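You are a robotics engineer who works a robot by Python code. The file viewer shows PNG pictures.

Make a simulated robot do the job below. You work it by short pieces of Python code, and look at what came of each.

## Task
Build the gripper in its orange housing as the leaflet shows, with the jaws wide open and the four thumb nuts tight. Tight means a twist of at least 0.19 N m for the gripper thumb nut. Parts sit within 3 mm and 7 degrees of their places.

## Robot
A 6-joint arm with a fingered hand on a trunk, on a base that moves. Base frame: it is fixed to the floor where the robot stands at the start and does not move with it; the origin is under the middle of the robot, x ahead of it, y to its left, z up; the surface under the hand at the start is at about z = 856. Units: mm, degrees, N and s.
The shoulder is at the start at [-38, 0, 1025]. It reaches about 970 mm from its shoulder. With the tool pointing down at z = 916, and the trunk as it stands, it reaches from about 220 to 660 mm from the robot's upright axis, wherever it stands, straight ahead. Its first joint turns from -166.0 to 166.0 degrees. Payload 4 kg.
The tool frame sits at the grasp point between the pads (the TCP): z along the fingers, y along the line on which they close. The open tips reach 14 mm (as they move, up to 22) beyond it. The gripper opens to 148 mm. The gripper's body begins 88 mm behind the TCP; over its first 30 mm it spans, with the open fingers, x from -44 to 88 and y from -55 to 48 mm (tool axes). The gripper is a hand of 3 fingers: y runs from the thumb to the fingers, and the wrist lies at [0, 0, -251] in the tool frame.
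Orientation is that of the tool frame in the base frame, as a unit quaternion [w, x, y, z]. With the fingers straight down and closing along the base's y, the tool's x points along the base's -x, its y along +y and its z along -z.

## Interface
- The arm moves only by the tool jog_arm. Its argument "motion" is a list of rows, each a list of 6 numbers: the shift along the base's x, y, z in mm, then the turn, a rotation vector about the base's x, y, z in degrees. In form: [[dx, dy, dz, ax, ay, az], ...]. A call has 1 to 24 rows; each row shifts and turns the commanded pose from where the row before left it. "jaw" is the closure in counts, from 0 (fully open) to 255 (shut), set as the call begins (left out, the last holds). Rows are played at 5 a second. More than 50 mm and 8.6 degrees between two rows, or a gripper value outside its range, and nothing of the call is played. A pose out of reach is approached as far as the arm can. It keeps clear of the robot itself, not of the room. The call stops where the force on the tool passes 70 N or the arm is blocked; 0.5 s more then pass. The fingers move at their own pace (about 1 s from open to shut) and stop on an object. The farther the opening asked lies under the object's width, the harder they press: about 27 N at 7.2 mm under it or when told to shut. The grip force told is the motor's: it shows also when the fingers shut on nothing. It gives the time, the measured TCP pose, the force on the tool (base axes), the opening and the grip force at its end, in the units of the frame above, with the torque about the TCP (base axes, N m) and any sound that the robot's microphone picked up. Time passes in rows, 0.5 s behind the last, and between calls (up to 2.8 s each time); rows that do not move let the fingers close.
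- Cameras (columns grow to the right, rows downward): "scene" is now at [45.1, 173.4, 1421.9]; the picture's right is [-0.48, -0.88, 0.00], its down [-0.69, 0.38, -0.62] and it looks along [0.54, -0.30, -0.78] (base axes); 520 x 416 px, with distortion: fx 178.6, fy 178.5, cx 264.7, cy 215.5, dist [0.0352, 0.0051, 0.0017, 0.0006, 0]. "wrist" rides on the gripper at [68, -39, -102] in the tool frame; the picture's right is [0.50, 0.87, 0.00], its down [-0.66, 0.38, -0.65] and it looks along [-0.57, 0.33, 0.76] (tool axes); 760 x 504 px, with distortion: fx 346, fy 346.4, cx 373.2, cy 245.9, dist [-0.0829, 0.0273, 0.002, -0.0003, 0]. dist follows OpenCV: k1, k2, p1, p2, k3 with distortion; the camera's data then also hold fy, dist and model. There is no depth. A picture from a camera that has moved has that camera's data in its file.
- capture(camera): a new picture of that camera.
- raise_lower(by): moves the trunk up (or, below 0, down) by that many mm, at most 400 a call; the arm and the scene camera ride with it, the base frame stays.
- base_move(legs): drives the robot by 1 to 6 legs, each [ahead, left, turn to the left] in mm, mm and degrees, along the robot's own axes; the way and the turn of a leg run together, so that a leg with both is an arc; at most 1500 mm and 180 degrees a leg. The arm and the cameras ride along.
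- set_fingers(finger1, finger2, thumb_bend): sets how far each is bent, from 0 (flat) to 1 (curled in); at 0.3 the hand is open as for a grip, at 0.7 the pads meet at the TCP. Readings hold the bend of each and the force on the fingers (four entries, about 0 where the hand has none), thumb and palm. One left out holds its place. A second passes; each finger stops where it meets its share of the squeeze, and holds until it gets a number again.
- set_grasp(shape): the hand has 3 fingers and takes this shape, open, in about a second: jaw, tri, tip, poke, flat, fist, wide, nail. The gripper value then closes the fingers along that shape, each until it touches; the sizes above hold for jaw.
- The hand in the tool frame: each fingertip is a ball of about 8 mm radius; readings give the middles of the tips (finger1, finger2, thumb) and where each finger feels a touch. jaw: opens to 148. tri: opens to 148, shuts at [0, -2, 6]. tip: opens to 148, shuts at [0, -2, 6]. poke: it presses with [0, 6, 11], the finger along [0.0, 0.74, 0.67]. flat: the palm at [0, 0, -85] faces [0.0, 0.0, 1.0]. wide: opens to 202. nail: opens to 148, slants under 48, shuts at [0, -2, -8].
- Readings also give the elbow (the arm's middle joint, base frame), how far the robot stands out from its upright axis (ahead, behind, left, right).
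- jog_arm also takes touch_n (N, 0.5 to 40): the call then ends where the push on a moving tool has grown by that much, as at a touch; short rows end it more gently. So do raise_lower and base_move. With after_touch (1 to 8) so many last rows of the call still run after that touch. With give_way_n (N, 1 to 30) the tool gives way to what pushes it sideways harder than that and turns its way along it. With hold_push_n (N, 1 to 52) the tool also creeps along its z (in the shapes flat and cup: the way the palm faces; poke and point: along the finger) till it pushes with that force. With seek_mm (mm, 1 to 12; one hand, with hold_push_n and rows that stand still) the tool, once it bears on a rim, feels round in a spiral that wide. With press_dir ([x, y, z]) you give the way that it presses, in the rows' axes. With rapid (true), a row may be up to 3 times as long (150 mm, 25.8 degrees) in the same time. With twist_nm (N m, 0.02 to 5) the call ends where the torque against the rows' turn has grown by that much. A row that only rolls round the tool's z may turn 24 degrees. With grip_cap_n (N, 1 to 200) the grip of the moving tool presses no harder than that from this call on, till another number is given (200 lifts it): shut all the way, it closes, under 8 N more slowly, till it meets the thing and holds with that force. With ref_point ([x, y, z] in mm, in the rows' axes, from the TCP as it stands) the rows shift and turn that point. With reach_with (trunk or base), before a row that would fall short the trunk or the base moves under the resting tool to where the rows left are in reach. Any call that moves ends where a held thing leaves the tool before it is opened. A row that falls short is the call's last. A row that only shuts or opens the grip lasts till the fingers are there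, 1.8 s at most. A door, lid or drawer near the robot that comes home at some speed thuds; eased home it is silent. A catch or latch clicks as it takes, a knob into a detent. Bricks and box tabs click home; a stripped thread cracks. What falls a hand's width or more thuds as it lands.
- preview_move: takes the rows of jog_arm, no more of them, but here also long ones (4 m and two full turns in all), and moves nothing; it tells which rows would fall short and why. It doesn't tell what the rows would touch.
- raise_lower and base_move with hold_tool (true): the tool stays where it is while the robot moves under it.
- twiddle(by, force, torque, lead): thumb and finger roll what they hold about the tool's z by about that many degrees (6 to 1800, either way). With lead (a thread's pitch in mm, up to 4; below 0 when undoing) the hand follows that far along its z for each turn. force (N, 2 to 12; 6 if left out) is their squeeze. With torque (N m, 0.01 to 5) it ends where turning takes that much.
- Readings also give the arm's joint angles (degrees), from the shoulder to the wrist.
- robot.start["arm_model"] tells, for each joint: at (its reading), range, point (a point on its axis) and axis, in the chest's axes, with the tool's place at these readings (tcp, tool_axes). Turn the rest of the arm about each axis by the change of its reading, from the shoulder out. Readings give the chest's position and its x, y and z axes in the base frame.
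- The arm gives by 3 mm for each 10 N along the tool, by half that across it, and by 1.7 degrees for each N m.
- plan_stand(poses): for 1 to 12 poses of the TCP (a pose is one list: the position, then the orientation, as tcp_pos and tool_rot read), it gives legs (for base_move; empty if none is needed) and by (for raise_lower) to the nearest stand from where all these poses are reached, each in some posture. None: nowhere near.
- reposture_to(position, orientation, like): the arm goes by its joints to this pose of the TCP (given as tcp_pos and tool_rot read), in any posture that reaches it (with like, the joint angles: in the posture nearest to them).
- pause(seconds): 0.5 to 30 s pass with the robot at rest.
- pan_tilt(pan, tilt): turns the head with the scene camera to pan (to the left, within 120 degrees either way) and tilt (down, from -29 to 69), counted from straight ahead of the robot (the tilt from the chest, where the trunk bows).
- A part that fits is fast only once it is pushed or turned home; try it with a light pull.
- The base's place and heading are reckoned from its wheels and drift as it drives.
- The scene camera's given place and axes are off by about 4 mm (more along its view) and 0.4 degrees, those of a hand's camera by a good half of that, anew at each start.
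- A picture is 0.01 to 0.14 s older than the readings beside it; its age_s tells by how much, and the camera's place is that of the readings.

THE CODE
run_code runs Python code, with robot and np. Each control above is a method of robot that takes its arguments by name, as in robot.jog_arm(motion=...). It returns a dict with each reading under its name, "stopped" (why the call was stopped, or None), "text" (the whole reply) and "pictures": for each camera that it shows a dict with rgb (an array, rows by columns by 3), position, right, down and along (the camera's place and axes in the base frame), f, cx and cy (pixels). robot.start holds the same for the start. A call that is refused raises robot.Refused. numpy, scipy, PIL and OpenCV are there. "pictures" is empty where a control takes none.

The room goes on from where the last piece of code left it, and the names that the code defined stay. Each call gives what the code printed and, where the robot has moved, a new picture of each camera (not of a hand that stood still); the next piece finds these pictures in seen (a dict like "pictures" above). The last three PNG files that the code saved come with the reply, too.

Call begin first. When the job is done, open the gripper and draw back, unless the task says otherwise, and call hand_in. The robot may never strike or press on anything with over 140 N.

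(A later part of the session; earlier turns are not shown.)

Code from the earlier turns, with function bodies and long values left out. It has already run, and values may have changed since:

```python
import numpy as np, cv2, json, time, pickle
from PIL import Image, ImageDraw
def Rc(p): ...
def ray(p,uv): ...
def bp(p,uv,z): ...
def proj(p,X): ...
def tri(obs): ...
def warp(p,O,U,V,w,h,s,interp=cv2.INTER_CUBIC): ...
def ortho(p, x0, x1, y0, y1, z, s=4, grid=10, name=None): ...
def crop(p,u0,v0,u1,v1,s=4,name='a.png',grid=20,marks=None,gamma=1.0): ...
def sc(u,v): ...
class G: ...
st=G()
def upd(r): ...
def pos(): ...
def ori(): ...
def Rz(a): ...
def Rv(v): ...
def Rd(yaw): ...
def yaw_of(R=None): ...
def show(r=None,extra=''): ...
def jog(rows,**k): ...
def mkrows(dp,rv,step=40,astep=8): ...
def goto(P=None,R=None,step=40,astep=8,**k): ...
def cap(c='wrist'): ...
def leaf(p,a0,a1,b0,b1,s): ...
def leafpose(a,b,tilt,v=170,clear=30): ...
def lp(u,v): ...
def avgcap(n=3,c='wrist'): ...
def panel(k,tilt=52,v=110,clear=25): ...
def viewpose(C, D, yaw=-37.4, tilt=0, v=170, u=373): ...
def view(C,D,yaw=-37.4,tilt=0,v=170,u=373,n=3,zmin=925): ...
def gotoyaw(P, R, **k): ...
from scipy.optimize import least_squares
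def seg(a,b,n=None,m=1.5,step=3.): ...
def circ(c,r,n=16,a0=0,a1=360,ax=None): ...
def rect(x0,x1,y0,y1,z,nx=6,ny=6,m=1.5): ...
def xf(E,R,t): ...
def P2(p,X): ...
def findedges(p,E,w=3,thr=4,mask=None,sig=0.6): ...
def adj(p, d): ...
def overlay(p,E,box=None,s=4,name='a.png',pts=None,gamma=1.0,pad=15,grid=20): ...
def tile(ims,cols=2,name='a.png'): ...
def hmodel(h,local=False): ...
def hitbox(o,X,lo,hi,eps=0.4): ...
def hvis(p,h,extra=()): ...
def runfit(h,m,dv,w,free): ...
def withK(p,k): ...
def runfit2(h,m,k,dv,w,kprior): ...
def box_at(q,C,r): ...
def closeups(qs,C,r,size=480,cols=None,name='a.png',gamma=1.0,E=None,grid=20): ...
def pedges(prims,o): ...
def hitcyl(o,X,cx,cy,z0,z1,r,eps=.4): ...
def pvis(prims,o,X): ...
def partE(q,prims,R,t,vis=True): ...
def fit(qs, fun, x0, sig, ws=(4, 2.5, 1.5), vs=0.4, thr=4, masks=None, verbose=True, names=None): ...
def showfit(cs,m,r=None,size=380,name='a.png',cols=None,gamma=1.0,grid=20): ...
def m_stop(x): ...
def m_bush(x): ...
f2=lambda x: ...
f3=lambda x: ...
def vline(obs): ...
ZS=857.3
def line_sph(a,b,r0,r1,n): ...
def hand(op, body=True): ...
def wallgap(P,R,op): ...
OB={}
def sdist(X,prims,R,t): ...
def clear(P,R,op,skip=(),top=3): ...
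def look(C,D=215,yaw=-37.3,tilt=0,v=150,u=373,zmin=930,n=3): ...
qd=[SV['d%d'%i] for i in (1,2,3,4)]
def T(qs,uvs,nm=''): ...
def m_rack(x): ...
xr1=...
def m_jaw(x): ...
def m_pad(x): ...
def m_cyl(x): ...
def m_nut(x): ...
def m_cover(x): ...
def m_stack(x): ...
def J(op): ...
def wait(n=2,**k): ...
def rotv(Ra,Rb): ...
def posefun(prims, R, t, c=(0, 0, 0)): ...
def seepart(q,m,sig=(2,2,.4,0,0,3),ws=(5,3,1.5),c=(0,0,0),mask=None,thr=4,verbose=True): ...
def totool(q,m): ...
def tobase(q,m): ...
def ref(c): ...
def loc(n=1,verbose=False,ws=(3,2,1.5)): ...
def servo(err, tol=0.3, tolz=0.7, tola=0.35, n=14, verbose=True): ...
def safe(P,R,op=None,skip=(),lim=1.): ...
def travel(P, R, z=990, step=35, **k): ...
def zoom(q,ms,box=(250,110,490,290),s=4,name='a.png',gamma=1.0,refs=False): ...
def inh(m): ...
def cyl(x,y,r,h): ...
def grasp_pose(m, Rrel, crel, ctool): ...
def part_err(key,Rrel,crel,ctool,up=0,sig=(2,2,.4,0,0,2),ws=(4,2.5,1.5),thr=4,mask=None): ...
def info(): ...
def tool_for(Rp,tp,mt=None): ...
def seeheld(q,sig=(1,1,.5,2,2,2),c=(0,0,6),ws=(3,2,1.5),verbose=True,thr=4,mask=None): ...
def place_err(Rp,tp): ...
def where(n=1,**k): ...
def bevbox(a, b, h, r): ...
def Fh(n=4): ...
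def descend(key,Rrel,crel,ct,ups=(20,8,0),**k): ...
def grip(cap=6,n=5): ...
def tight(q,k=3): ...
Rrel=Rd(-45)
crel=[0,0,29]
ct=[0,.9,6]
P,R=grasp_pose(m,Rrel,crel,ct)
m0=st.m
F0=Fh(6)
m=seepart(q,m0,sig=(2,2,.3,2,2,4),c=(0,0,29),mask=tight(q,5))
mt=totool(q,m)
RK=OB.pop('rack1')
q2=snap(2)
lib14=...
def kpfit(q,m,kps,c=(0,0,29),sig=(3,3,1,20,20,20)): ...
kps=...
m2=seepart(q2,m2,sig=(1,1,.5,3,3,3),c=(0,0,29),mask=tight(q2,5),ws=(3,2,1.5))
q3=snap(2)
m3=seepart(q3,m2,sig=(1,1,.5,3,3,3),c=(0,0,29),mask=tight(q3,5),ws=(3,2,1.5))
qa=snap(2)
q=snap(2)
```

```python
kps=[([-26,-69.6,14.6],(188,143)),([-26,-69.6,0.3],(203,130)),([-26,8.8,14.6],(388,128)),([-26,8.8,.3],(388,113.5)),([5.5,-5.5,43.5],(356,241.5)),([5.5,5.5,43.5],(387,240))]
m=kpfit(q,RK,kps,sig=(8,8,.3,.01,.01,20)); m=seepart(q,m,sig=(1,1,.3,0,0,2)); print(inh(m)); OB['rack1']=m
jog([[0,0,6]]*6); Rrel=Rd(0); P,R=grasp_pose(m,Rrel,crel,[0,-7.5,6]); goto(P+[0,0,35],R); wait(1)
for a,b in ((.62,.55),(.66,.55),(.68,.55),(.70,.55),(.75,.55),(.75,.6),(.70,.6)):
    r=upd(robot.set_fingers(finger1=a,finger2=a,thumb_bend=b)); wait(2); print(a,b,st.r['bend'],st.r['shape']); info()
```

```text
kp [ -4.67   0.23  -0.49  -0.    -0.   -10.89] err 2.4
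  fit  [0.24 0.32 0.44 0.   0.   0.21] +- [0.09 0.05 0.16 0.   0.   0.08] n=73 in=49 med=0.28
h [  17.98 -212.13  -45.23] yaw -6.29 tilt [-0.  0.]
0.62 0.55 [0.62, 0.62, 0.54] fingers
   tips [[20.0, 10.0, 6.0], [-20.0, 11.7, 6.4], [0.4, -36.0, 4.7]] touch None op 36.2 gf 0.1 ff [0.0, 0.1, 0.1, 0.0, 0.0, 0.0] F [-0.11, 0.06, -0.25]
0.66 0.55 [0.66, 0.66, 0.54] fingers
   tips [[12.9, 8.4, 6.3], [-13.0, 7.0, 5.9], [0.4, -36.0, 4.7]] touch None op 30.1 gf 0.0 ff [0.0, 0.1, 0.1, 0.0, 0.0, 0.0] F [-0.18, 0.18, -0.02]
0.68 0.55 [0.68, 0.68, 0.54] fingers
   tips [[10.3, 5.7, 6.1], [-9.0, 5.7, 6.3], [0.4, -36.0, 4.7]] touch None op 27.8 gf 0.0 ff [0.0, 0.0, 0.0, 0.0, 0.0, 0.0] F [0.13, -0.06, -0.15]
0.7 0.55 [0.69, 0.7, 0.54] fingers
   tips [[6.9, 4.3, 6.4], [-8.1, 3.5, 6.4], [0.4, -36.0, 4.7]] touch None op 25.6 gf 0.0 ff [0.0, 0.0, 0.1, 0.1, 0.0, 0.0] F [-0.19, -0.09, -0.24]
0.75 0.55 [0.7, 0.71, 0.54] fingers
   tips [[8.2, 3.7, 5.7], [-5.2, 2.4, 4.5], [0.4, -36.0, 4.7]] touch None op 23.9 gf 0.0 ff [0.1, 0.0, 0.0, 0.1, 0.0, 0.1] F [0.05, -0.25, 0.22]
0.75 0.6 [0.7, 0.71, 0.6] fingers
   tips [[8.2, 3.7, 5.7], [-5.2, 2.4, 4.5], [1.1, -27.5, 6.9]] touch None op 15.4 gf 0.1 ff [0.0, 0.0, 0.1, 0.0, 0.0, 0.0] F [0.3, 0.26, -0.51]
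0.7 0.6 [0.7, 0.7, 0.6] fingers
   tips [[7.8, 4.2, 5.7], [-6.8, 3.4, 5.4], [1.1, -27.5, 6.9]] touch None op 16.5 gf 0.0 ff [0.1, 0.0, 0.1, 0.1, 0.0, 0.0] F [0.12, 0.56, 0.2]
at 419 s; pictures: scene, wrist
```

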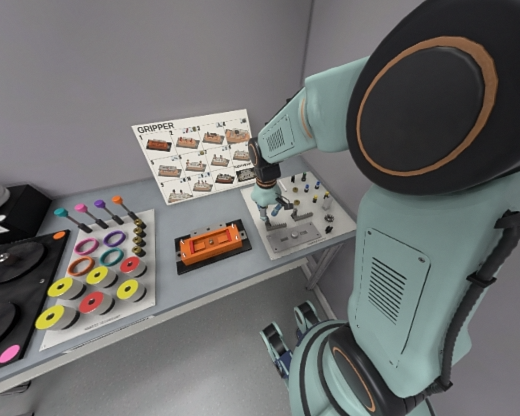

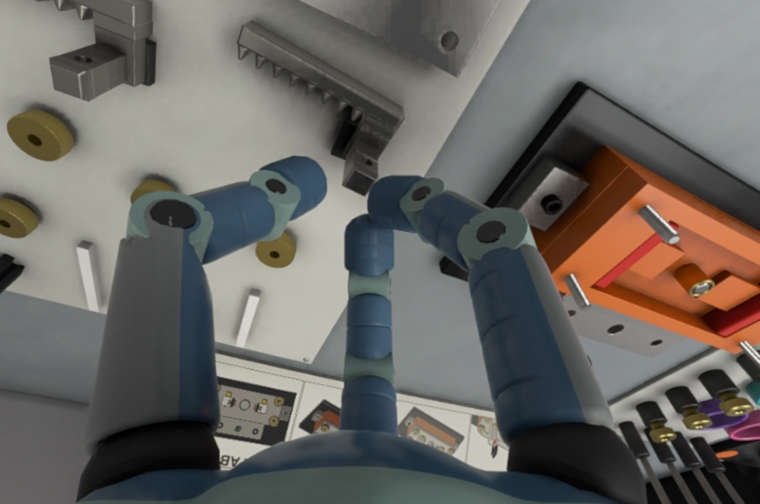

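```python
def SF(a=None,b=None,c=None):
    k={n:float(v) for n,v in (('finger1',a),('finger2',b),('thumb_bend',c)) if v is not None}
    return upd(robot.set_fingers(**k))
SF(.69,.69,.56); wait(1,grip_cap_n=8); info()
descend('rack1',Rrel,crel,[0,-14,6],ups=(25,10,0))
OB['rack1']=st.m
servo(part_err('rack1',Rrel,crel,[0,-9.8,6]),tol=.4,tolz=.6,tola=.5); m0=st.m; info(); F0=Fh(6)
SF(c=.63); info(); SF(c=.8); wait(2); info(); SF(.8,.8,.8); wait(2); info()
q=snap(2); m=seepart(q,m0,sig=(2,2,.3,2,2,4),c=(0,0,29),mask=tight(q,5),ws=(6,4,2.5,1.5)); mt=totool(q,m); print(mt[2],inh(m))
zoom(q,[m],box=(190,30,440,270),s=3.5,gamma=.7)
```

```text
tips [[7.8, 5.6, 6.3], [-7.7, 4.2, 6.3], [0.2, -33.7, 6.5]] touch None op 24.6 gf 0.1 ff [0.0, 0.0, 0.0, 0.0, 0.0, 0.1] F [0.2, -0.31, 0.05]
  servo [0.45] left [-0.43 -0.13 -0.08  0.14  0.25 -0.03]
  servo [4.44, 0.53, 0.62, 0.24] left [-0.07 -0.23  0.04 -0.18 -0.19 -0.03]
   tips [[7.8, 5.6, 6.3], [-7.7, 4.2, 6.3], [0.2, -33.7, 6.5]] touch None op 24.6 gf 0.1 ff [0.0, 0.0, 0.1, 0.0, 0.1, 0.0] F [-0.2, -0.2, 0.0]
   tips [[9.4, 4.9, 6.2], [-7.7, 4.2, 6.3], [-0.6, -21.4, 6.3]] touch [[6.2, -1.7, 6.5], [-4.7, -2.1, 6.6], [-0.4, -14.1, 6.1]] op 11.9 gf 0.8 ff [0.4, 0.3, 0.1, 0.0, 1.2, 0.0] F [-0.04, -0.07, 0.05]
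   tips [[9.9, 5.0, 6.8], [-10.1, 5.0, 6.2], [-0.4, -18.2, 6.0]] touch [[9.6, -1.1, 7.4], [-3.2, 0.8, 5.6], [1.2, -11.7, 7.4]] op 9.9 gf 3.5 ff [3.0, 0.8, 0.1, 0.0, 3.1, 0.1] F [-0.03, 0.34, -0.16]
   tips [[8.9, 6.7, 6.5], [-8.3, 4.9, 5.5], [-0.7, -16.5, 7.2]] touch [[7.2, 0.5, 6.0], [-1.8, 3.4, 6.0], [0.8, -10.0, 7.2]] op 9.1 gf 5.7 ff [3.5, 2.4, 0.0, 0.0, 4.3, 0.0] F [-0.07, -0.07, 0.37]
  fit  [-0.33  1.56 -0.05  0.79 -0.02  1.53] +- [0.19 0.33 0.28 1.31 0.48 0.56] n=17 in=10 med=0.17
[ 0.7  -8.32 35.03] h [  18.03 -209.56  -45.15] yaw -4.81 tilt [ 0.09 -0.78]
at 431 s; pictures: scene, wrist, a.png
```

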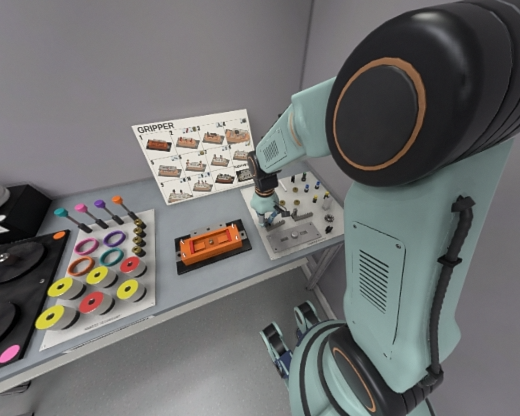

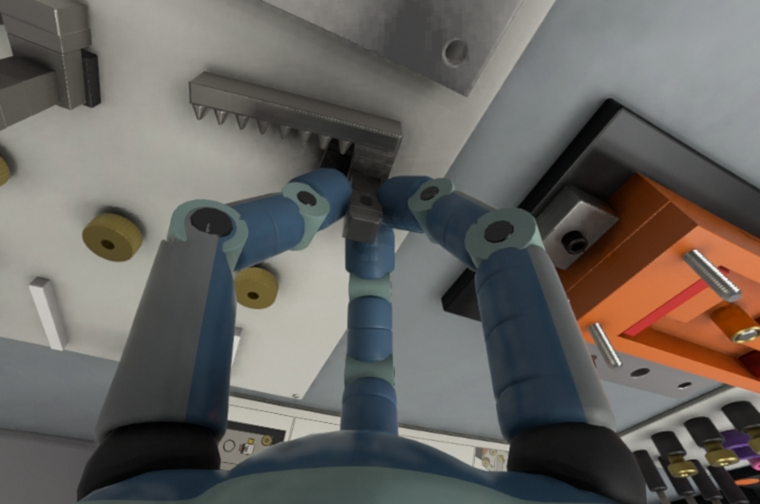

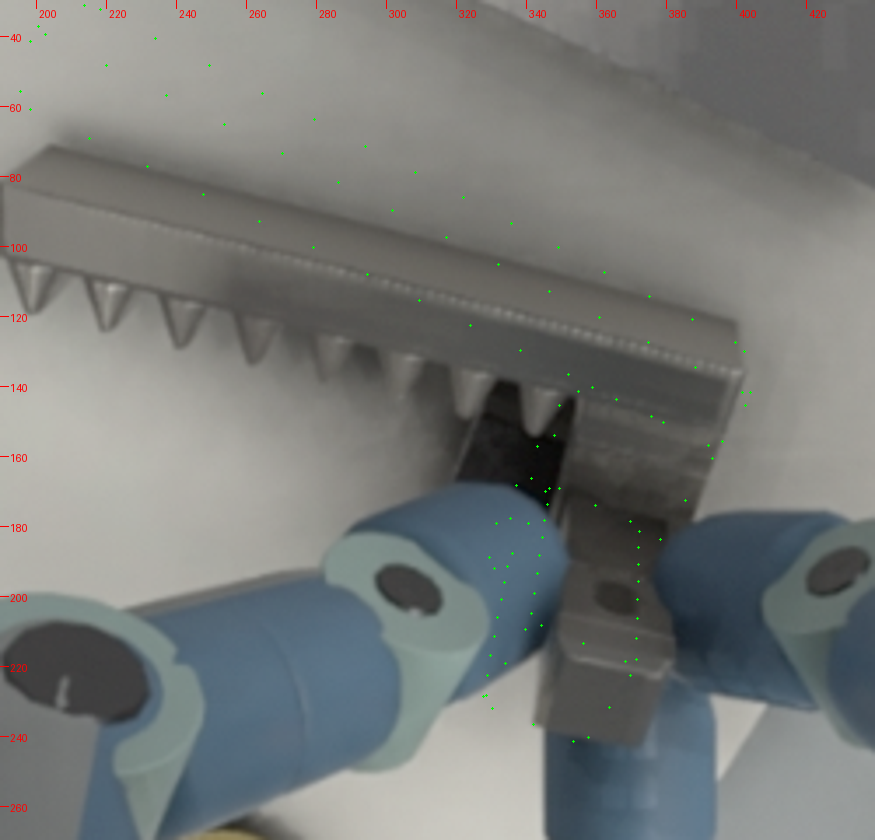

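```python
kps=[([-26,-69.6,14.6],(190,82)),([-26,-69.6,0.3],(204,71)),([-26,8.8,14.6],(402,135)),([-26,8.8,.3],(400,121)),([5.5,-5.5,43.5],(343,236)),([5.5,5.5,43.5],(373,242))]
m=kpfit(q,m,kps,sig=(8,8,.3,.01,.01,20)); m=seepart(q,m,sig=(1,1,.3,0,0,2),mask=tight(q,5)); print(inh(m)); mcur=m
def partortho(q,m,z,x0,x1,y0,y1,s=12,g=5):
    R,t=m[1],m[2]; im=warp(q,t+R@np.array([x1,y1,z]),-R[:,1],-R[:,0],y1-y0,x1-x0,s); I=Image.fromarray(im); d=ImageDraw.Draw(I)
    for x in np.arange(np.ceil(x0/g)*g,x1+.01,g):
        d.text((1,(x1-x)*s-5),'%d'%x,fill=(255,0,0))
        for y in np.arange(np.ceil(y0/g)*g,y1+.01,g):
            u,v=(y1-y)*s,(x1-x)*s; d.ellipse([u-1,v-1,u+1,v+1],fill=(0,200,255))
    for y in np.arange(np.ceil(y0/g)*g,y1+.01,g): d.text(((y1-y)*s-8,1),'%d'%y,fill=(255,0,0))
    return I
x,c1=fit(qd,m_rack,xr1,[1,1,.3,1]+[0]*10,ws=(2,1.5),verbose=False)
tile([partortho(c1[2],m_rack(x),14.6,-32,14,-76,16),partortho(c1[1],m_rack(x),14.6,-32,14,-76,16)],1)
for k,mm in (('r1',(m[0],Rz(TH-10),h2b([20,-217,ZS-OH[2]]))),('rack2',OB['rack2'])):
    P,R=grasp_pose(mm,Rd(90),[-19.4,-23,12],[0,-7,6]); print(k,yaw_of(R),clear(P,R,34,skip=('rack1','rack2'),top=4),(sdist(hand(34)[:,:3]@R.T+P,*mm)-hand(34)[:,3]).min())
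```

```text
kp [-0.77  4.27 -0.13 -0.   -0.   13.67] err 1.8
  fit  [ 0.62  0.09  0.08  0.    0.   -0.42] +- [0.11 0.06 0.23 0.   0.   0.08] n=53 in=35 med=0.23
h [  17.23 -205.27  -45.2 ] yaw 8.43 tilt [ 0.26 -0.74]
r1 72.66399999999999 [('cover', -3.5), ('sheet', 4.0), ('nut1', 50.2), ('housing', 58.0)] 4.694791929050297
rack2 82.7886145297245 [('cover', 1.6), ('sheet', 4.3), ('nut3', 26.9), ('pinion', 37.9)] 4.694791929050268
at 431 s; pictures: a.png
```

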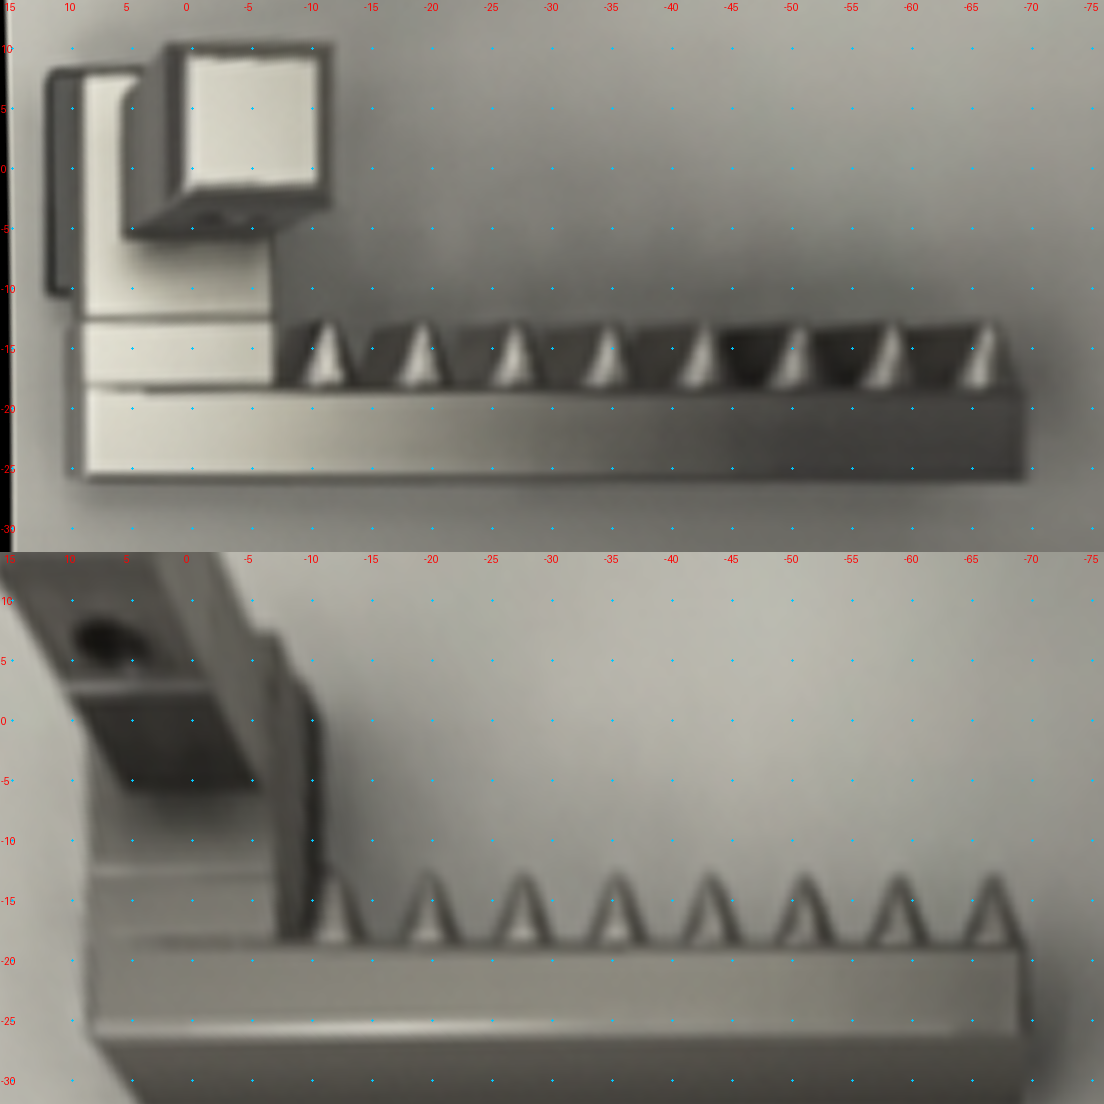

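```python
lib15=r'''
def yawrep(R,P,j6now=None):
    y=yaw_of(R); j1=-np.degrees(np.arctan2(P[1],P[0]+38))
    c=[(y+k*360,-(y+k*360)-j1-90) for k in (-1,0,1)]
    if j6now is not None: return min(c,key=lambda a:abs(a[1]-j6now))
    return min(c,key=lambda a:abs(a[1]))
def gotoyaw(P,R,**k):
    y0,_=yawrep(ori(),pos(),st.r['joint angles'][6]); y1,j6=yawrep(R,P)
    assert abs(j6)<171,('wrist limit',j6)
    n=int(np.ceil(abs(y1-y0)/140)); p0=pos(); P=np.array(P,float)
    for i in range(1,n):
        r=goto(p0+(P-p0)*i/n,Rd(y0+(y1-y0)*i/n),**k)
        if r['stopped']: return r
    return goto(P,R,**k)
def SF(a=None,b=None,c=None):
    k={n:float(v) for n,v in (('finger1',a),('finger2',b),('thumb_bend',c)) if v is not None}
    return upd(robot.set_fingers(**k))
TEETH=np.vstack([np.vstack([seg([-18.4,y+s*2.7,z],[-12.8,y+s*.6,z],2,1.2) for s in (1,-1)]) for y in -11.55-7.854*np.arange(8) for z in (12.,)])
RACK=[('b',[-26.1,-69.6,0.2],[-18.8,8.9,14.6],(2,16,2)),('b',[-18.8,-7.1,6],[7.9,8.9,14.6],(5,3,0)),('b',[-5.9,-5.9,14.6],[5.9,5.9,42.6],(3,3,8)),('B',[-18.8,-69,0],[-14,-8,12])]
'''
open('lib15.py','w').write(lib15); exec(lib15)
c=mcur[2]+[0,0,29]
d=RH@np.array([-2.5,-8.5,0]); r=jog([list(d/6)+[0,0,2]]*6,ref_point=list(map(float,c-pos()))); show(); info()
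SF(.64,.64,.55); wait(1)
q=snap(2); m=(RACK,Rz(12)@mcur[1],mcur[2]+d); m=seepart(q,m,sig=(2,2,.3,0,0,4),mask=tight(q,5),ws=(8,5,3,1.5)); print(inh(m))
zoom(q,[m],box=(170,30,440,270),s=3.5,gamma=.7)
```

```text
t=432 P [388.9, -24.8, 892.5] yaw -1.7 z [-0.006, 0.002, -1.0] F [0.0, 0.2, 1.0] T [-0.01, 0.0, -0.01] op 9.0 gf 5.2 ff [3.8, 2.1, 0.0, 0.0, 4.1, 0.1]  
   tips [[9.4, 7.2, 6.4], [-8.2, 4.5, 6.0], [0.0, -16.6, 6.4]] touch [[7.3, 0.7, 6.5], [-1.3, 2.4, 6.7], [2.3, -10.0, 7.0]] op 9.0 gf 5.2 ff [3.8, 2.1, 0.0, 0.0, 4.1, 0.1] F [0.0, 0.2, 1.0]
  fit  [-1.69 -0.56  0.36  0.    0.    0.64] +- [0.09 0.05 0.16 0.   0.   0.09] n=76 in=42 med=0.42
h [  13.12 -214.54  -44.84] yaw 21.07 tilt [ 0.42 -0.67]
at 434 s; pictures: scene, wrist, a.png
```

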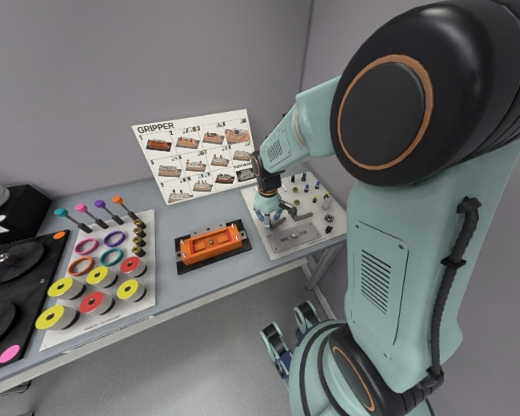

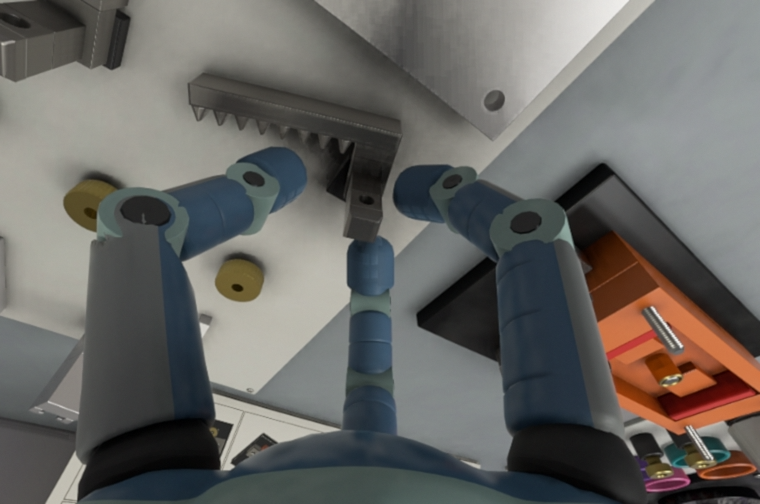

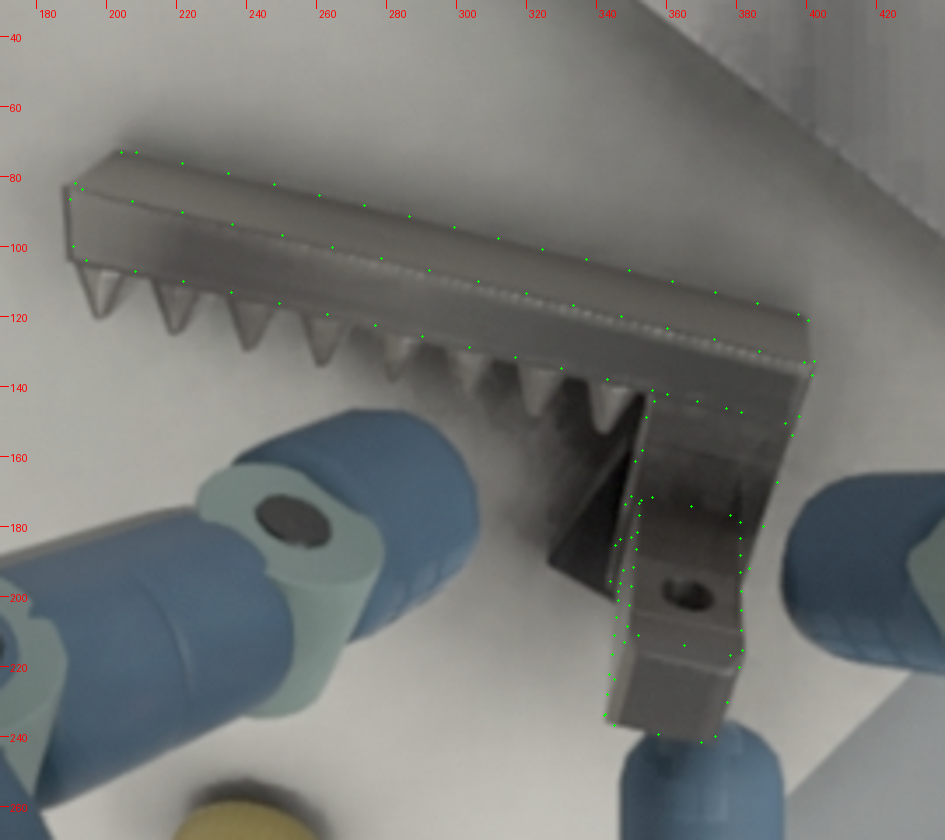

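```python
src=open('lib8.py').read().replace("S=[]; d=op/2-9.; Z=np.array([0,0,1.])\n    for e in FD:","S=[]; Z=np.array([0,0,1.])\n    for e,d in zip(FD,np.ones(3)*np.array(op)/2-9.):")
open('lib8.py','w').write(src); exec(src)
OB['rack1']=(RACK,Rz(TH+21.07),np.r_[m[2][:2],ZS]); OB['rack2']=(RACK,OB['rack2'][1],OB['rack2'][2])
Rrel=Rd(90); crel=[-26.1,-23.3,12.3]
for k in ('rack1','rack2'):
    P,R=grasp_pose(OB[k],Rrel,crel,[0,-6.5,6]); print(k,yawrep(R,P),clear(P,R,(2,2,49),top=4))
jog([[0,0,8]]*5); SF(.69,.69,.57)
P,R=grasp_pose(OB['rack1'],Rrel,crel,[0,-6.5,6]); travel(P+[0,0,55],R,z=960); show(); info(); print(st.r['joint angles'])
q=snap(2); m=seepart(q,OB['rack1'],sig=(2,2,.3,0,0,2)); print(inh(m)); OB['rack1']=(m[0],m[1],np.r_[m[2][:2],ZS])
zoom(q,[m],box=(240,30,500,270),s=3.5,gamma=.7)
```

```text
rack1 (-256.266, np.float64(157.7231046056601)) [('cover', 2.4), ('rack1', 3.0), ('sheet', 4.3), ('rack2', 30.2)]
rack2 (-277.2113854702755, np.float64(164.19279679564127)) [('cover', 2.5), ('rack2', 3.0), ('sheet', 4.6), ('nut3', 27.0)]
 t=446 P [360.6, -59.5, 931.1] yaw 104.3 z [0.001, 0.004, -1.0] F [-0.6, 0.7, 0.2] T [0.0, 0.0, 0.02] op 24.4 gf 0.0 ff [0.0, 0.1, 0.1, 0.1, 0.0, 0.0]  
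   tips [[8.1, 5.6, 6.2], [-7.1, 4.2, 6.2], [0.2, -32.6, 5.9]] touch None op 24.4 gf 0.0 ff [0.0, 0.1, 0.1, 0.1, 0.0, 0.0] F [-0.17, -0.1, -0.37]
[9.5, 2.0, 0.0, 118.6, 2.7, 48.9, 154.7]
  fit  [-0.4  -0.35 -0.    0.    0.    0.47] +- [0.08 0.1  0.22 0.   0.   0.13] n=59 in=33 med=0.30
h [  12.77 -214.94  -45.39] yaw 21.54 tilt [0. 0.]
at 446 s; pictures: scene, wrist, a.png
```

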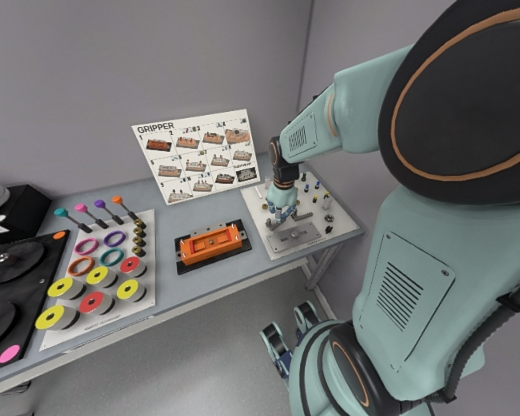

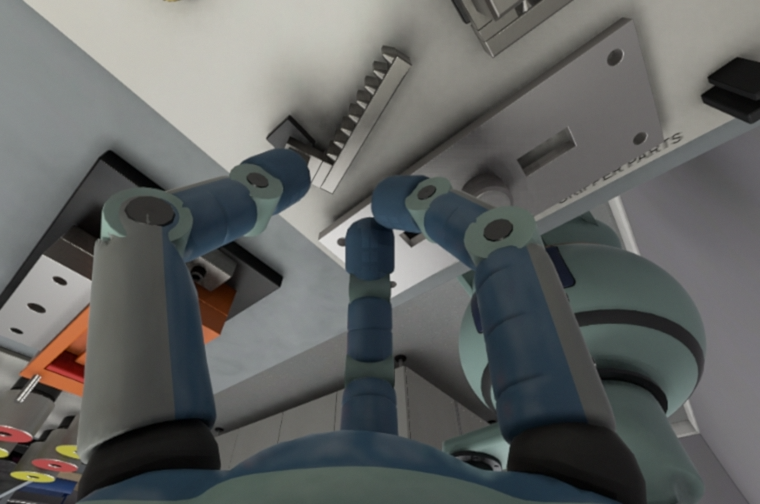

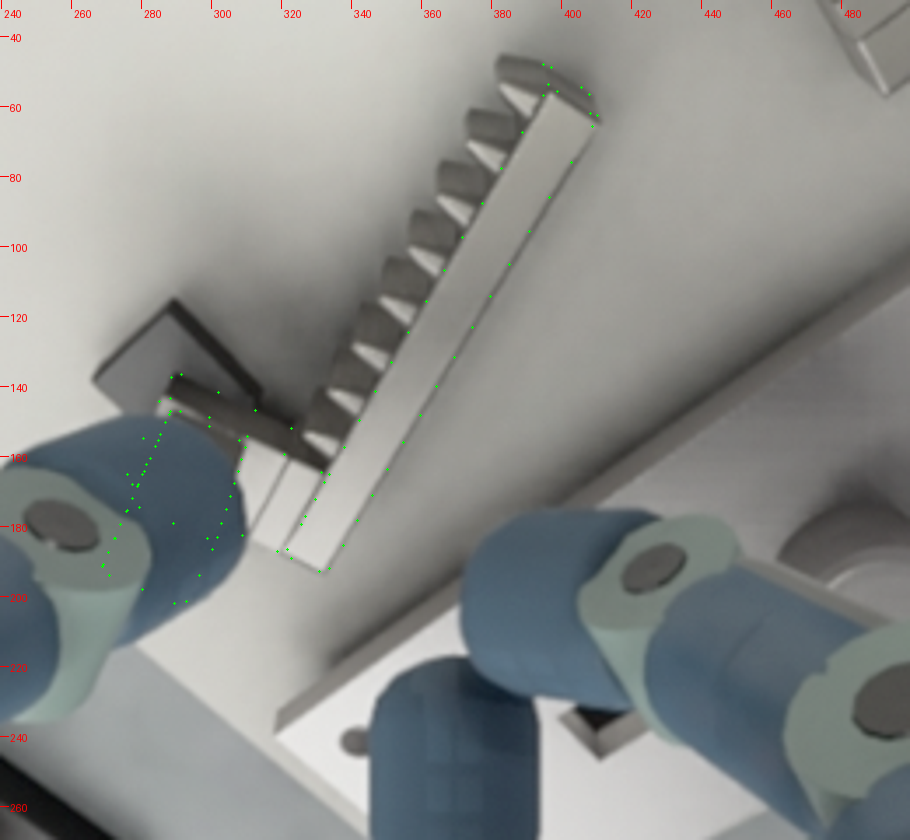

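```python
descend('rack1',Rrel,crel,[0,-6.0,6],ups=(25,10,0)); OB['rack1']=(RACK,st.m[1],np.r_[st.m[2][:2],ZS])
servo(part_err('rack1',Rrel,crel,[0,-3.4,6]),tol=.4,tolz=.5,tola=.5); m0=st.m; F0=Fh(6); print(totool(st.q,m0)[2])
SF(c=.63); info(); SF(.8,.8,.8); wait(2); info(); wait(1,grip_cap_n=14); SF(.9,.9,.9); wait(2); info()
q=snap(2); m=seepart(q,m0,sig=(2,2,.3,2,2,4),c=(-19,-23,12),mask=tight(q,5),ws=(6,4,2.5,1.5)); mt=totool(q,m); print(mt[2],inh(m))
st.held=mt; RK=OB.pop('rack1')
jog([[0,0,1.5]]*4); show(); info(); print('weight',Fh(6)-F0)
q2=snap(2); m2=seeheld(q2,sig=(1,1,.4,6,6,3),c=(-19,-23,12),mask=tight(q2,5),ws=(6,4,2.5,1.5)); print(st.held[2],inh(m2))
tile([zoom(qq,[mm],box=(240,70,450,300),s=3.3,name=None,gamma=.7) for qq,mm in ((q,m),(q2,m2))],2)
```

```text
servo [0.39, 0.21] left [ 0.1  -0.19 -0.5  -0.28 -0.14 -0.33]
  servo [2.66, 0.45, 0.67, 0.33] left [-0.25 -0.21 -0.42  0.45 -0.05  0.13]
[-23.36 -29.2   18.47]
   tips [[7.3, 6.2, 5.4], [-7.1, 4.2, 6.2], [0.3, -19.8, 5.7]] touch [[8.5, -2.6, 6.0], [-7.6, -1.8, 6.4], [-1.3, -14.8, 5.7]] op 13.0 gf 1.4 ff [0.7, 0.6, 0.0, 0.0, 2.0, 0.1] F [0.05, 0.01, -0.04]
   tips [[7.0, 5.0, 4.3], [-7.2, 4.4, 5.1], [0.4, -20.1, 7.3]] touch [[6.3, 0.4, 5.4], [-6.4, -0.1, 5.0], [-1.2, -14.5, 6.9]] op 11.1 gf 5.7 ff [3.3, 3.2, 0.0, 0.0, 5.0, 0.0] F [0.29, -0.04, 0.29]
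   tips [[6.1, 6.0, 5.0], [-7.1, 6.8, 4.7], [0.4, -19.0, 7.1]] touch [[4.1, 1.7, 4.3], [-5.4, 2.7, 5.1], [-0.5, -12.5, 6.8]] op 10.0 gf 11.1 ff [6.5, 6.5, 0.1, 0.1, 10.3, 0.0] F [0.58, 0.11, -0.17]
  fit  [-2.61  0.    0.22 -0.75 -0.4   0.56] +- [0.09 0.11 0.18 0.29 0.19 0.13] n=54 in=43 med=0.26
[-24.02 -26.24  18.55] h [   9.58 -214.78  -45.26] yaw 21.74 tilt [-0.5   0.69]
 t=459 P [364.1, -57.7, 880.9] yaw 103.7 z [-0.001, -0.007, -1.0] F [-0.6, 1.4, -1.5] T [-0.02, 0.02, 0.02] op 10.0 gf 11.3 ff [6.6, 6.6, 0.1, 0.0, 9.6, 0.0]  
   tips [[6.1, 6.0, 5.0], [-7.1, 6.8, 4.7], [0.4, -19.0, 7.1]] touch [[4.2, 2.2, 4.6], [-5.2, 1.9, 5.1], [0.3, -12.7, 6.7]] op 10.0 gf 11.3 ff [6.6, 6.6, 0.1, 0.0, 9.6, 0.0] F [-0.6, 1.4, -1.5]
weight [ 0.23 -0.2  -1.68]
  fit  [ 0.01 -0.18 -0.02 -2.2   2.97  0.12] +- [0.08 0.11 0.17 0.32 0.17 0.12] n=55 in=45 med=0.25
[-23.56 -25.39  20.23] h [   9.11 -215.5   -42.11] yaw 21.87 tilt [2.3 3.3]
at 460 s; pictures: scene, wrist, a.png
```

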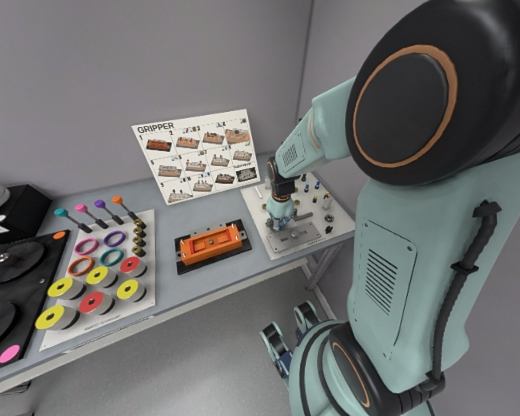

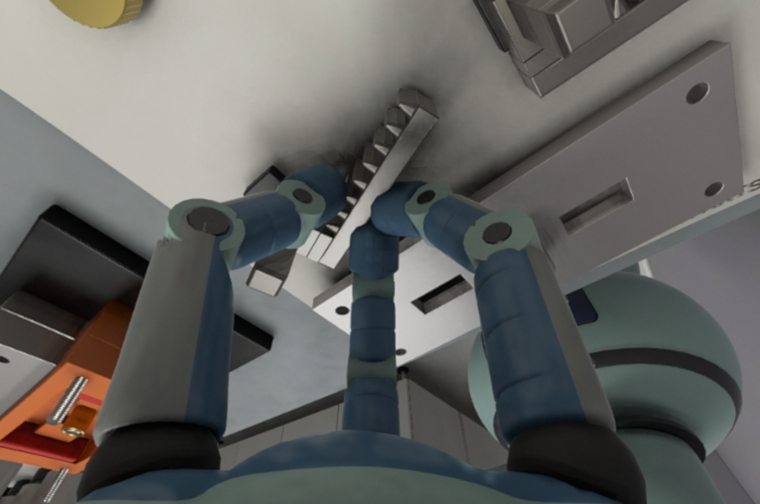

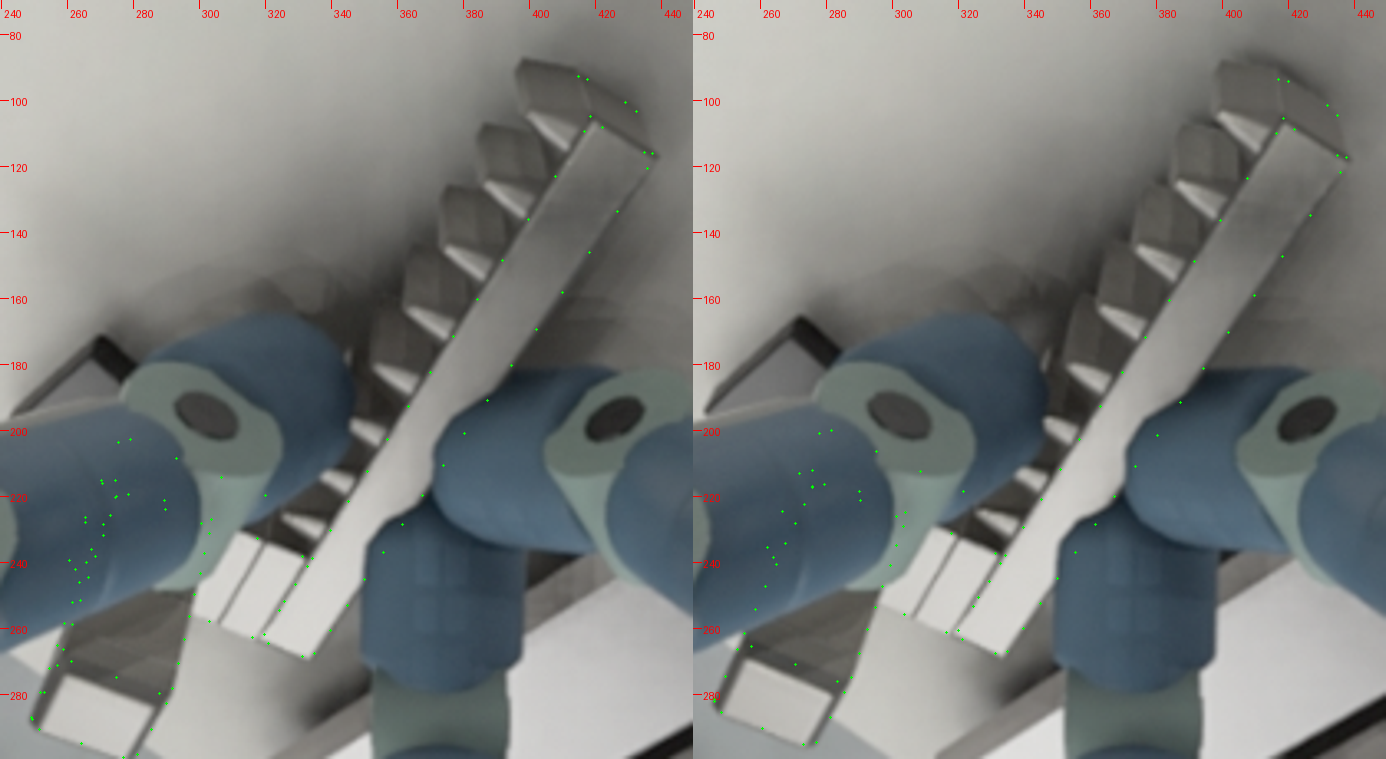

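```python
CK=(-19,-23,12)
jog([[0,0,4]]*3+[[0,0,10]]*4); wait(8)
q2=snap(2); m2=seeheld(q2,sig=(1,1,.3,3,3,2),c=CK,mask=tight(q2,5)); print(st.held[2],inh(m2))
Rp=Rz(TH+180)
P,R=tool_for(Rp,h2b([-.9,-45,30])); print(yawrep(R,P),clear(P-[0,0,33],R,(2,2,22)))
travel(P,R,z=985,step=20,astep=5); show(); info()
q=loc(2,True); m=seeheld(q,sig=(1,1,.3,3,3,2),c=CK,mask=tight(q,5)); print(inh(m),st.held[2])
zoom(q,[m],box=(220,50,500,310),s=4,gamma=.7)
```

```text
fit  [ 0.11 -0.09  0.29 -0.8  -0.14  0.12] +- [0.07 0.07 0.14 0.25 0.19 0.11] n=50 in=40 med=0.16
[-23.29 -25.42  20.28] h [   8.85 -216.01   10.92] yaw 21.99 tilt [2.   3.99]
(-98.27450695670835, np.float64(27.431458732803506)) [('housing', 0.2), ('studs', 28.2), ('sheet', 45.5)]
 t=473 P [425.5, 161.3, 949.3] yaw -98.4 z [-0.061, -0.039, -0.997] F [0.4, 0.3, -1.9] T [-0.01, -0.02, 0.01] op 9.8 gf 12.7 ff [7.2, 7.3, 0.0, 0.0, 10.3, 0.0]  
   tips [[6.1, 6.0, 5.0], [-6.1, 6.2, 5.2], [0.4, -19.0, 7.1]] touch [[4.5, 2.2, 5.4], [-4.0, 2.8, 5.5], [0.0, -13.3, 7.7]] op 9.8 gf 12.7 ff [7.2, 7.3, 0.0, 0.0, 10.3, 0.0] F [0.41, -0.63, -1.35]
  loc n=129 in=109 med=0.16 d [ 0.    0.02 -0.05 -0.29 -0.1   1.61] P_h [ 26.75 -21.53  47.86] yaw_h -91.06 z [-0.0614, -0.0393, -0.9973]
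  fit  [ 0.14  0.   -0.1  -0.1  -1.93  0.09] +- [0.05 0.09 0.14 0.24 0.16 0.1 ] n=52 in=39 med=0.15
h [  0.42 -45.21  29.36] yaw 179.96 tilt [-1.94 -0.05] [-23.22 -24.79  21.03]
at 473 s; pictures: scene, wrist, a.png
```

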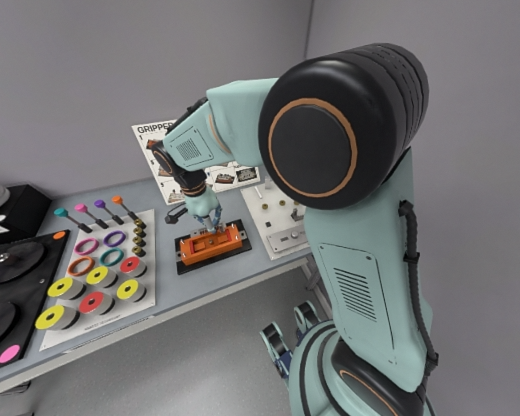

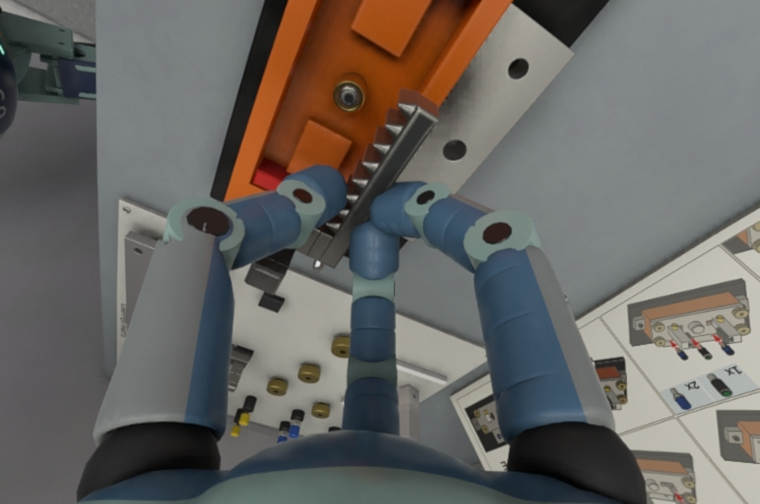

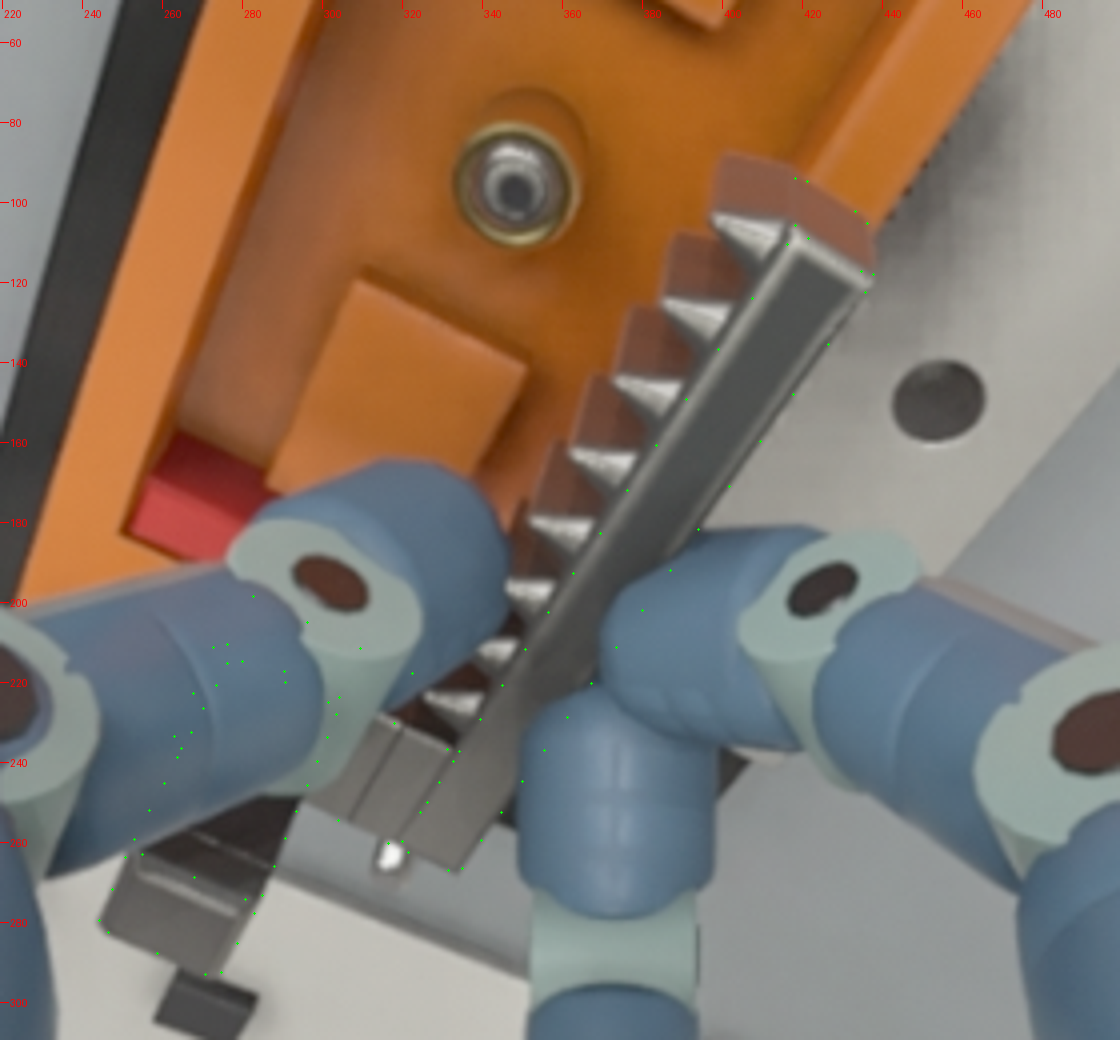

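```python
def place_err2(Rp,tp,**k):
    def err():
        q=loc(); st.q=q; st.m=seeheld(q,verbose=False,mask=tight(q,5),**k); P,R=tool_for(Rp,tp)
        return np.array(tp)-st.m[2]+ (np.eye(3)-R@q['R'].T)@(st.m[2]-q['P']),rotv(R,q['R'])
    return err
kw=dict(sig=(.5,.5,.15,1,1,1),c=CK,ws=(2,1.5))
P,R=tool_for(Rp,h2b([-1,-45,5])); goto(P,R,step=4,astep=1,touch_n=2.5); show()
e=servo(place_err2(Rp,h2b([-1,-45,2.5]),**kw),tol=.4,tolz=.8,tola=.6); print(inh(st.m))
F1=Fh(6); r=jog([[0,0,-1]]*8,touch_n=1.5); show(); print(Fh(4)-F1); q,m=where(c=CK,mask=tight(st.q,5))
zoom(q,[m],box=(220,50,500,310),s=3.5,gamma=.7)
```

```text
t=475 P [424.8, 160.0, 927.1] yaw -98.4 z [-0.096, -0.03, -0.995] F [-0.6, 0.3, -2.0] T [0.04, -0.02, 0.0] op 9.8 gf 12.6 ff [7.2, 7.4, 0.0, 0.0, 10.3, 0.0]  
  servo [0.42, 0.4] left [-0.26  0.3   0.5   0.04  0.08  0.03]
h [ -0.69 -45.26   1.97] yaw 179.97 tilt [-0.08  0.03]
 t=479 P [424.4, 160.6, 917.5] yaw -98.4 z [-0.092, -0.04, -0.995] F [-0.6, 0.3, -2.0] T [-0.02, -0.03, -0.01] op 10.1 gf 11.9 ff [6.5, 7.6, 0.0, 0.1, 9.9, 0.0] STOP:stopped in row 8: the force on the tool changed by as much as was asked; the commanded pose now lies on the row's line, as far along as the tool got 
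[-0.08  0.21  0.45]
   held by arm h [ -0.73 -44.96  -3.53] yaw 179.95 tilt [-0.19  0.1 ] (137, 108, 0.17684232751536305)
   held as seen h [ -0.45 -45.84  -3.29] yaw -179.98 tilt [-0.59  1.77]
at 480 s; pictures: scene, wrist, a.png
```

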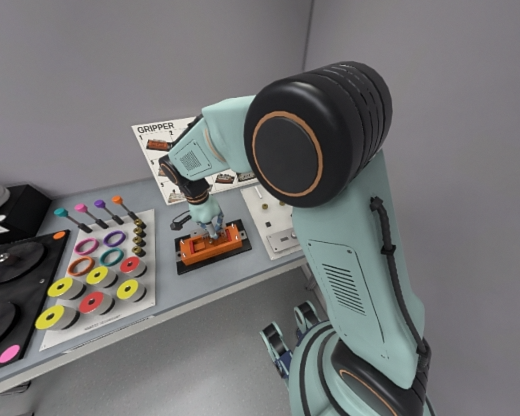

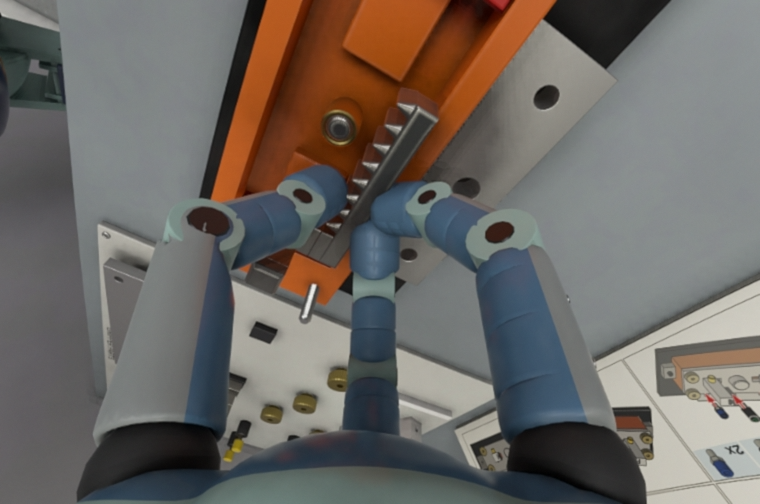

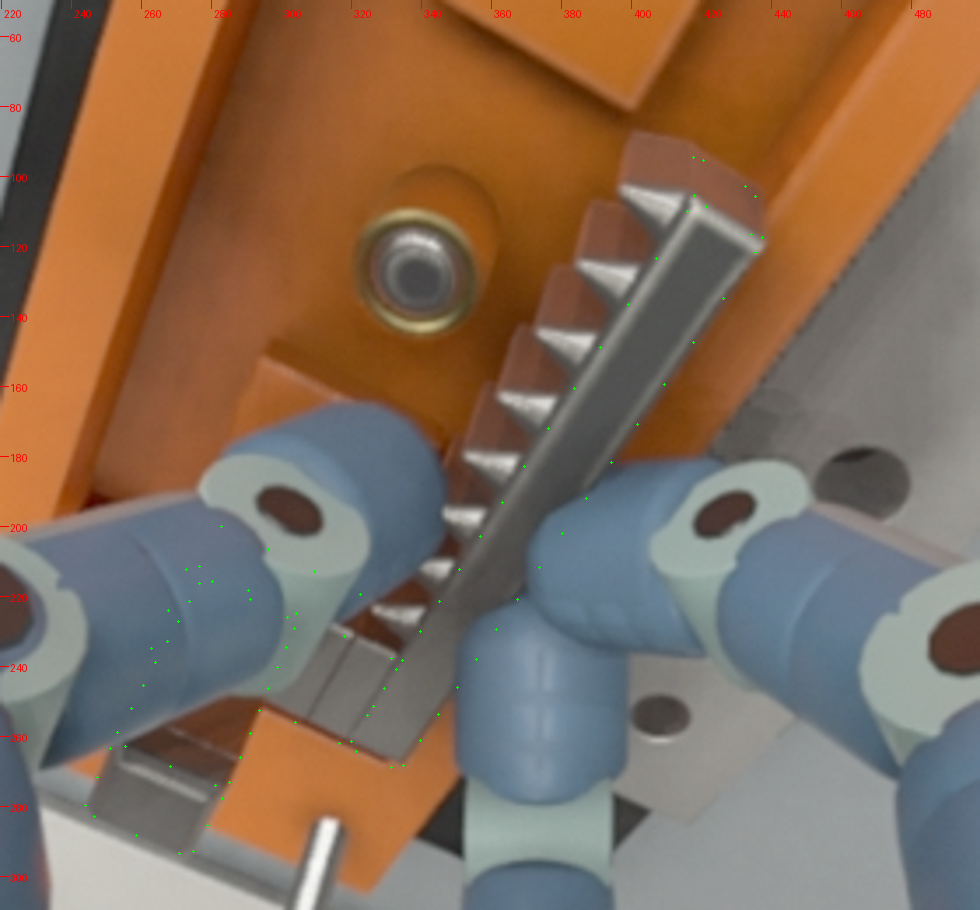

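```python
jog([[0,0,.5]])
for i in range(6):
    jog([RH@np.array([.5,0,0])]); F=Fh(4)-F1; q=loc(); mm=tobase(q,st.held); print(F,inh(mm))
    if F[0]<-1.0 or b2h(mm[2])[0]>1.0: break
r=wait(4,jaw=J(36)); show(); info(); st.held=None
q=loc(2,True)
m=(RACK,Rp,h2b([0,-45.4,-15.6])); m=seepart(q,m,sig=(1,2,2,3,3,1),c=CK,mask=tight(q,5),ws=(6,4,2.5,1.5)); print(inh(m))
zoom(q,[m],box=(220,50,500,310),s=3.5,gamma=.7)
```

```text
[-0.06  0.14  0.08] h [ -1.04 -45.92  -3.07] yaw 179.97 tilt [-0.17  0.02]
[-0.95 -0.24  0.04] h [  0.03 -45.36  -2.49] yaw 179.97 tilt [-0.14  0.05]
[-2.43  0.62  0.5 ] h [  0.31 -45.55  -2.77] yaw 179.96 tilt [-0.06  0.04]
 t=486 P [426.5, 160.5, 919.6] yaw -98.5 z [-0.092, -0.04, -0.995] F [-0.1, -0.9, 2.9] T [0.04, -0.04, -0.02] op 35.6 gf 0.1 ff [3.4, 0.0, 0.1, 0.0, 0.1, 0.0]  
   tips [[21.6, 12.6, 5.9], [-21.8, 13.7, 5.8], [0.0, -26.4, 5.6]] touch [[22.5, 9.6, 15.2], None, None] op 35.6 gf 0.1 ff [3.4, 0.0, 0.1, 0.0, 0.1, 0.0] F [-0.3, -0.13, 0.63]
  loc n=156 in=129 med=0.18 d [-0.02  0.    0.02  0.07  0.15 -0.75] P_h [ 27.98 -22.48  16.11] yaw_h -91.12 z [-0.0914, -0.0403, -0.995]
  fit  [ 0.77  2.21  0.65  1.64 -1.85  0.54] +- [0.05 0.14 0.22 0.29 0.2  0.11] n=49 in=35 med=0.15
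h [  1.05 -42.88 -16.23] yaw -179.46 tilt [-1.62 -1.87]
at 486 s; pictures: scene, wrist, a.png
```

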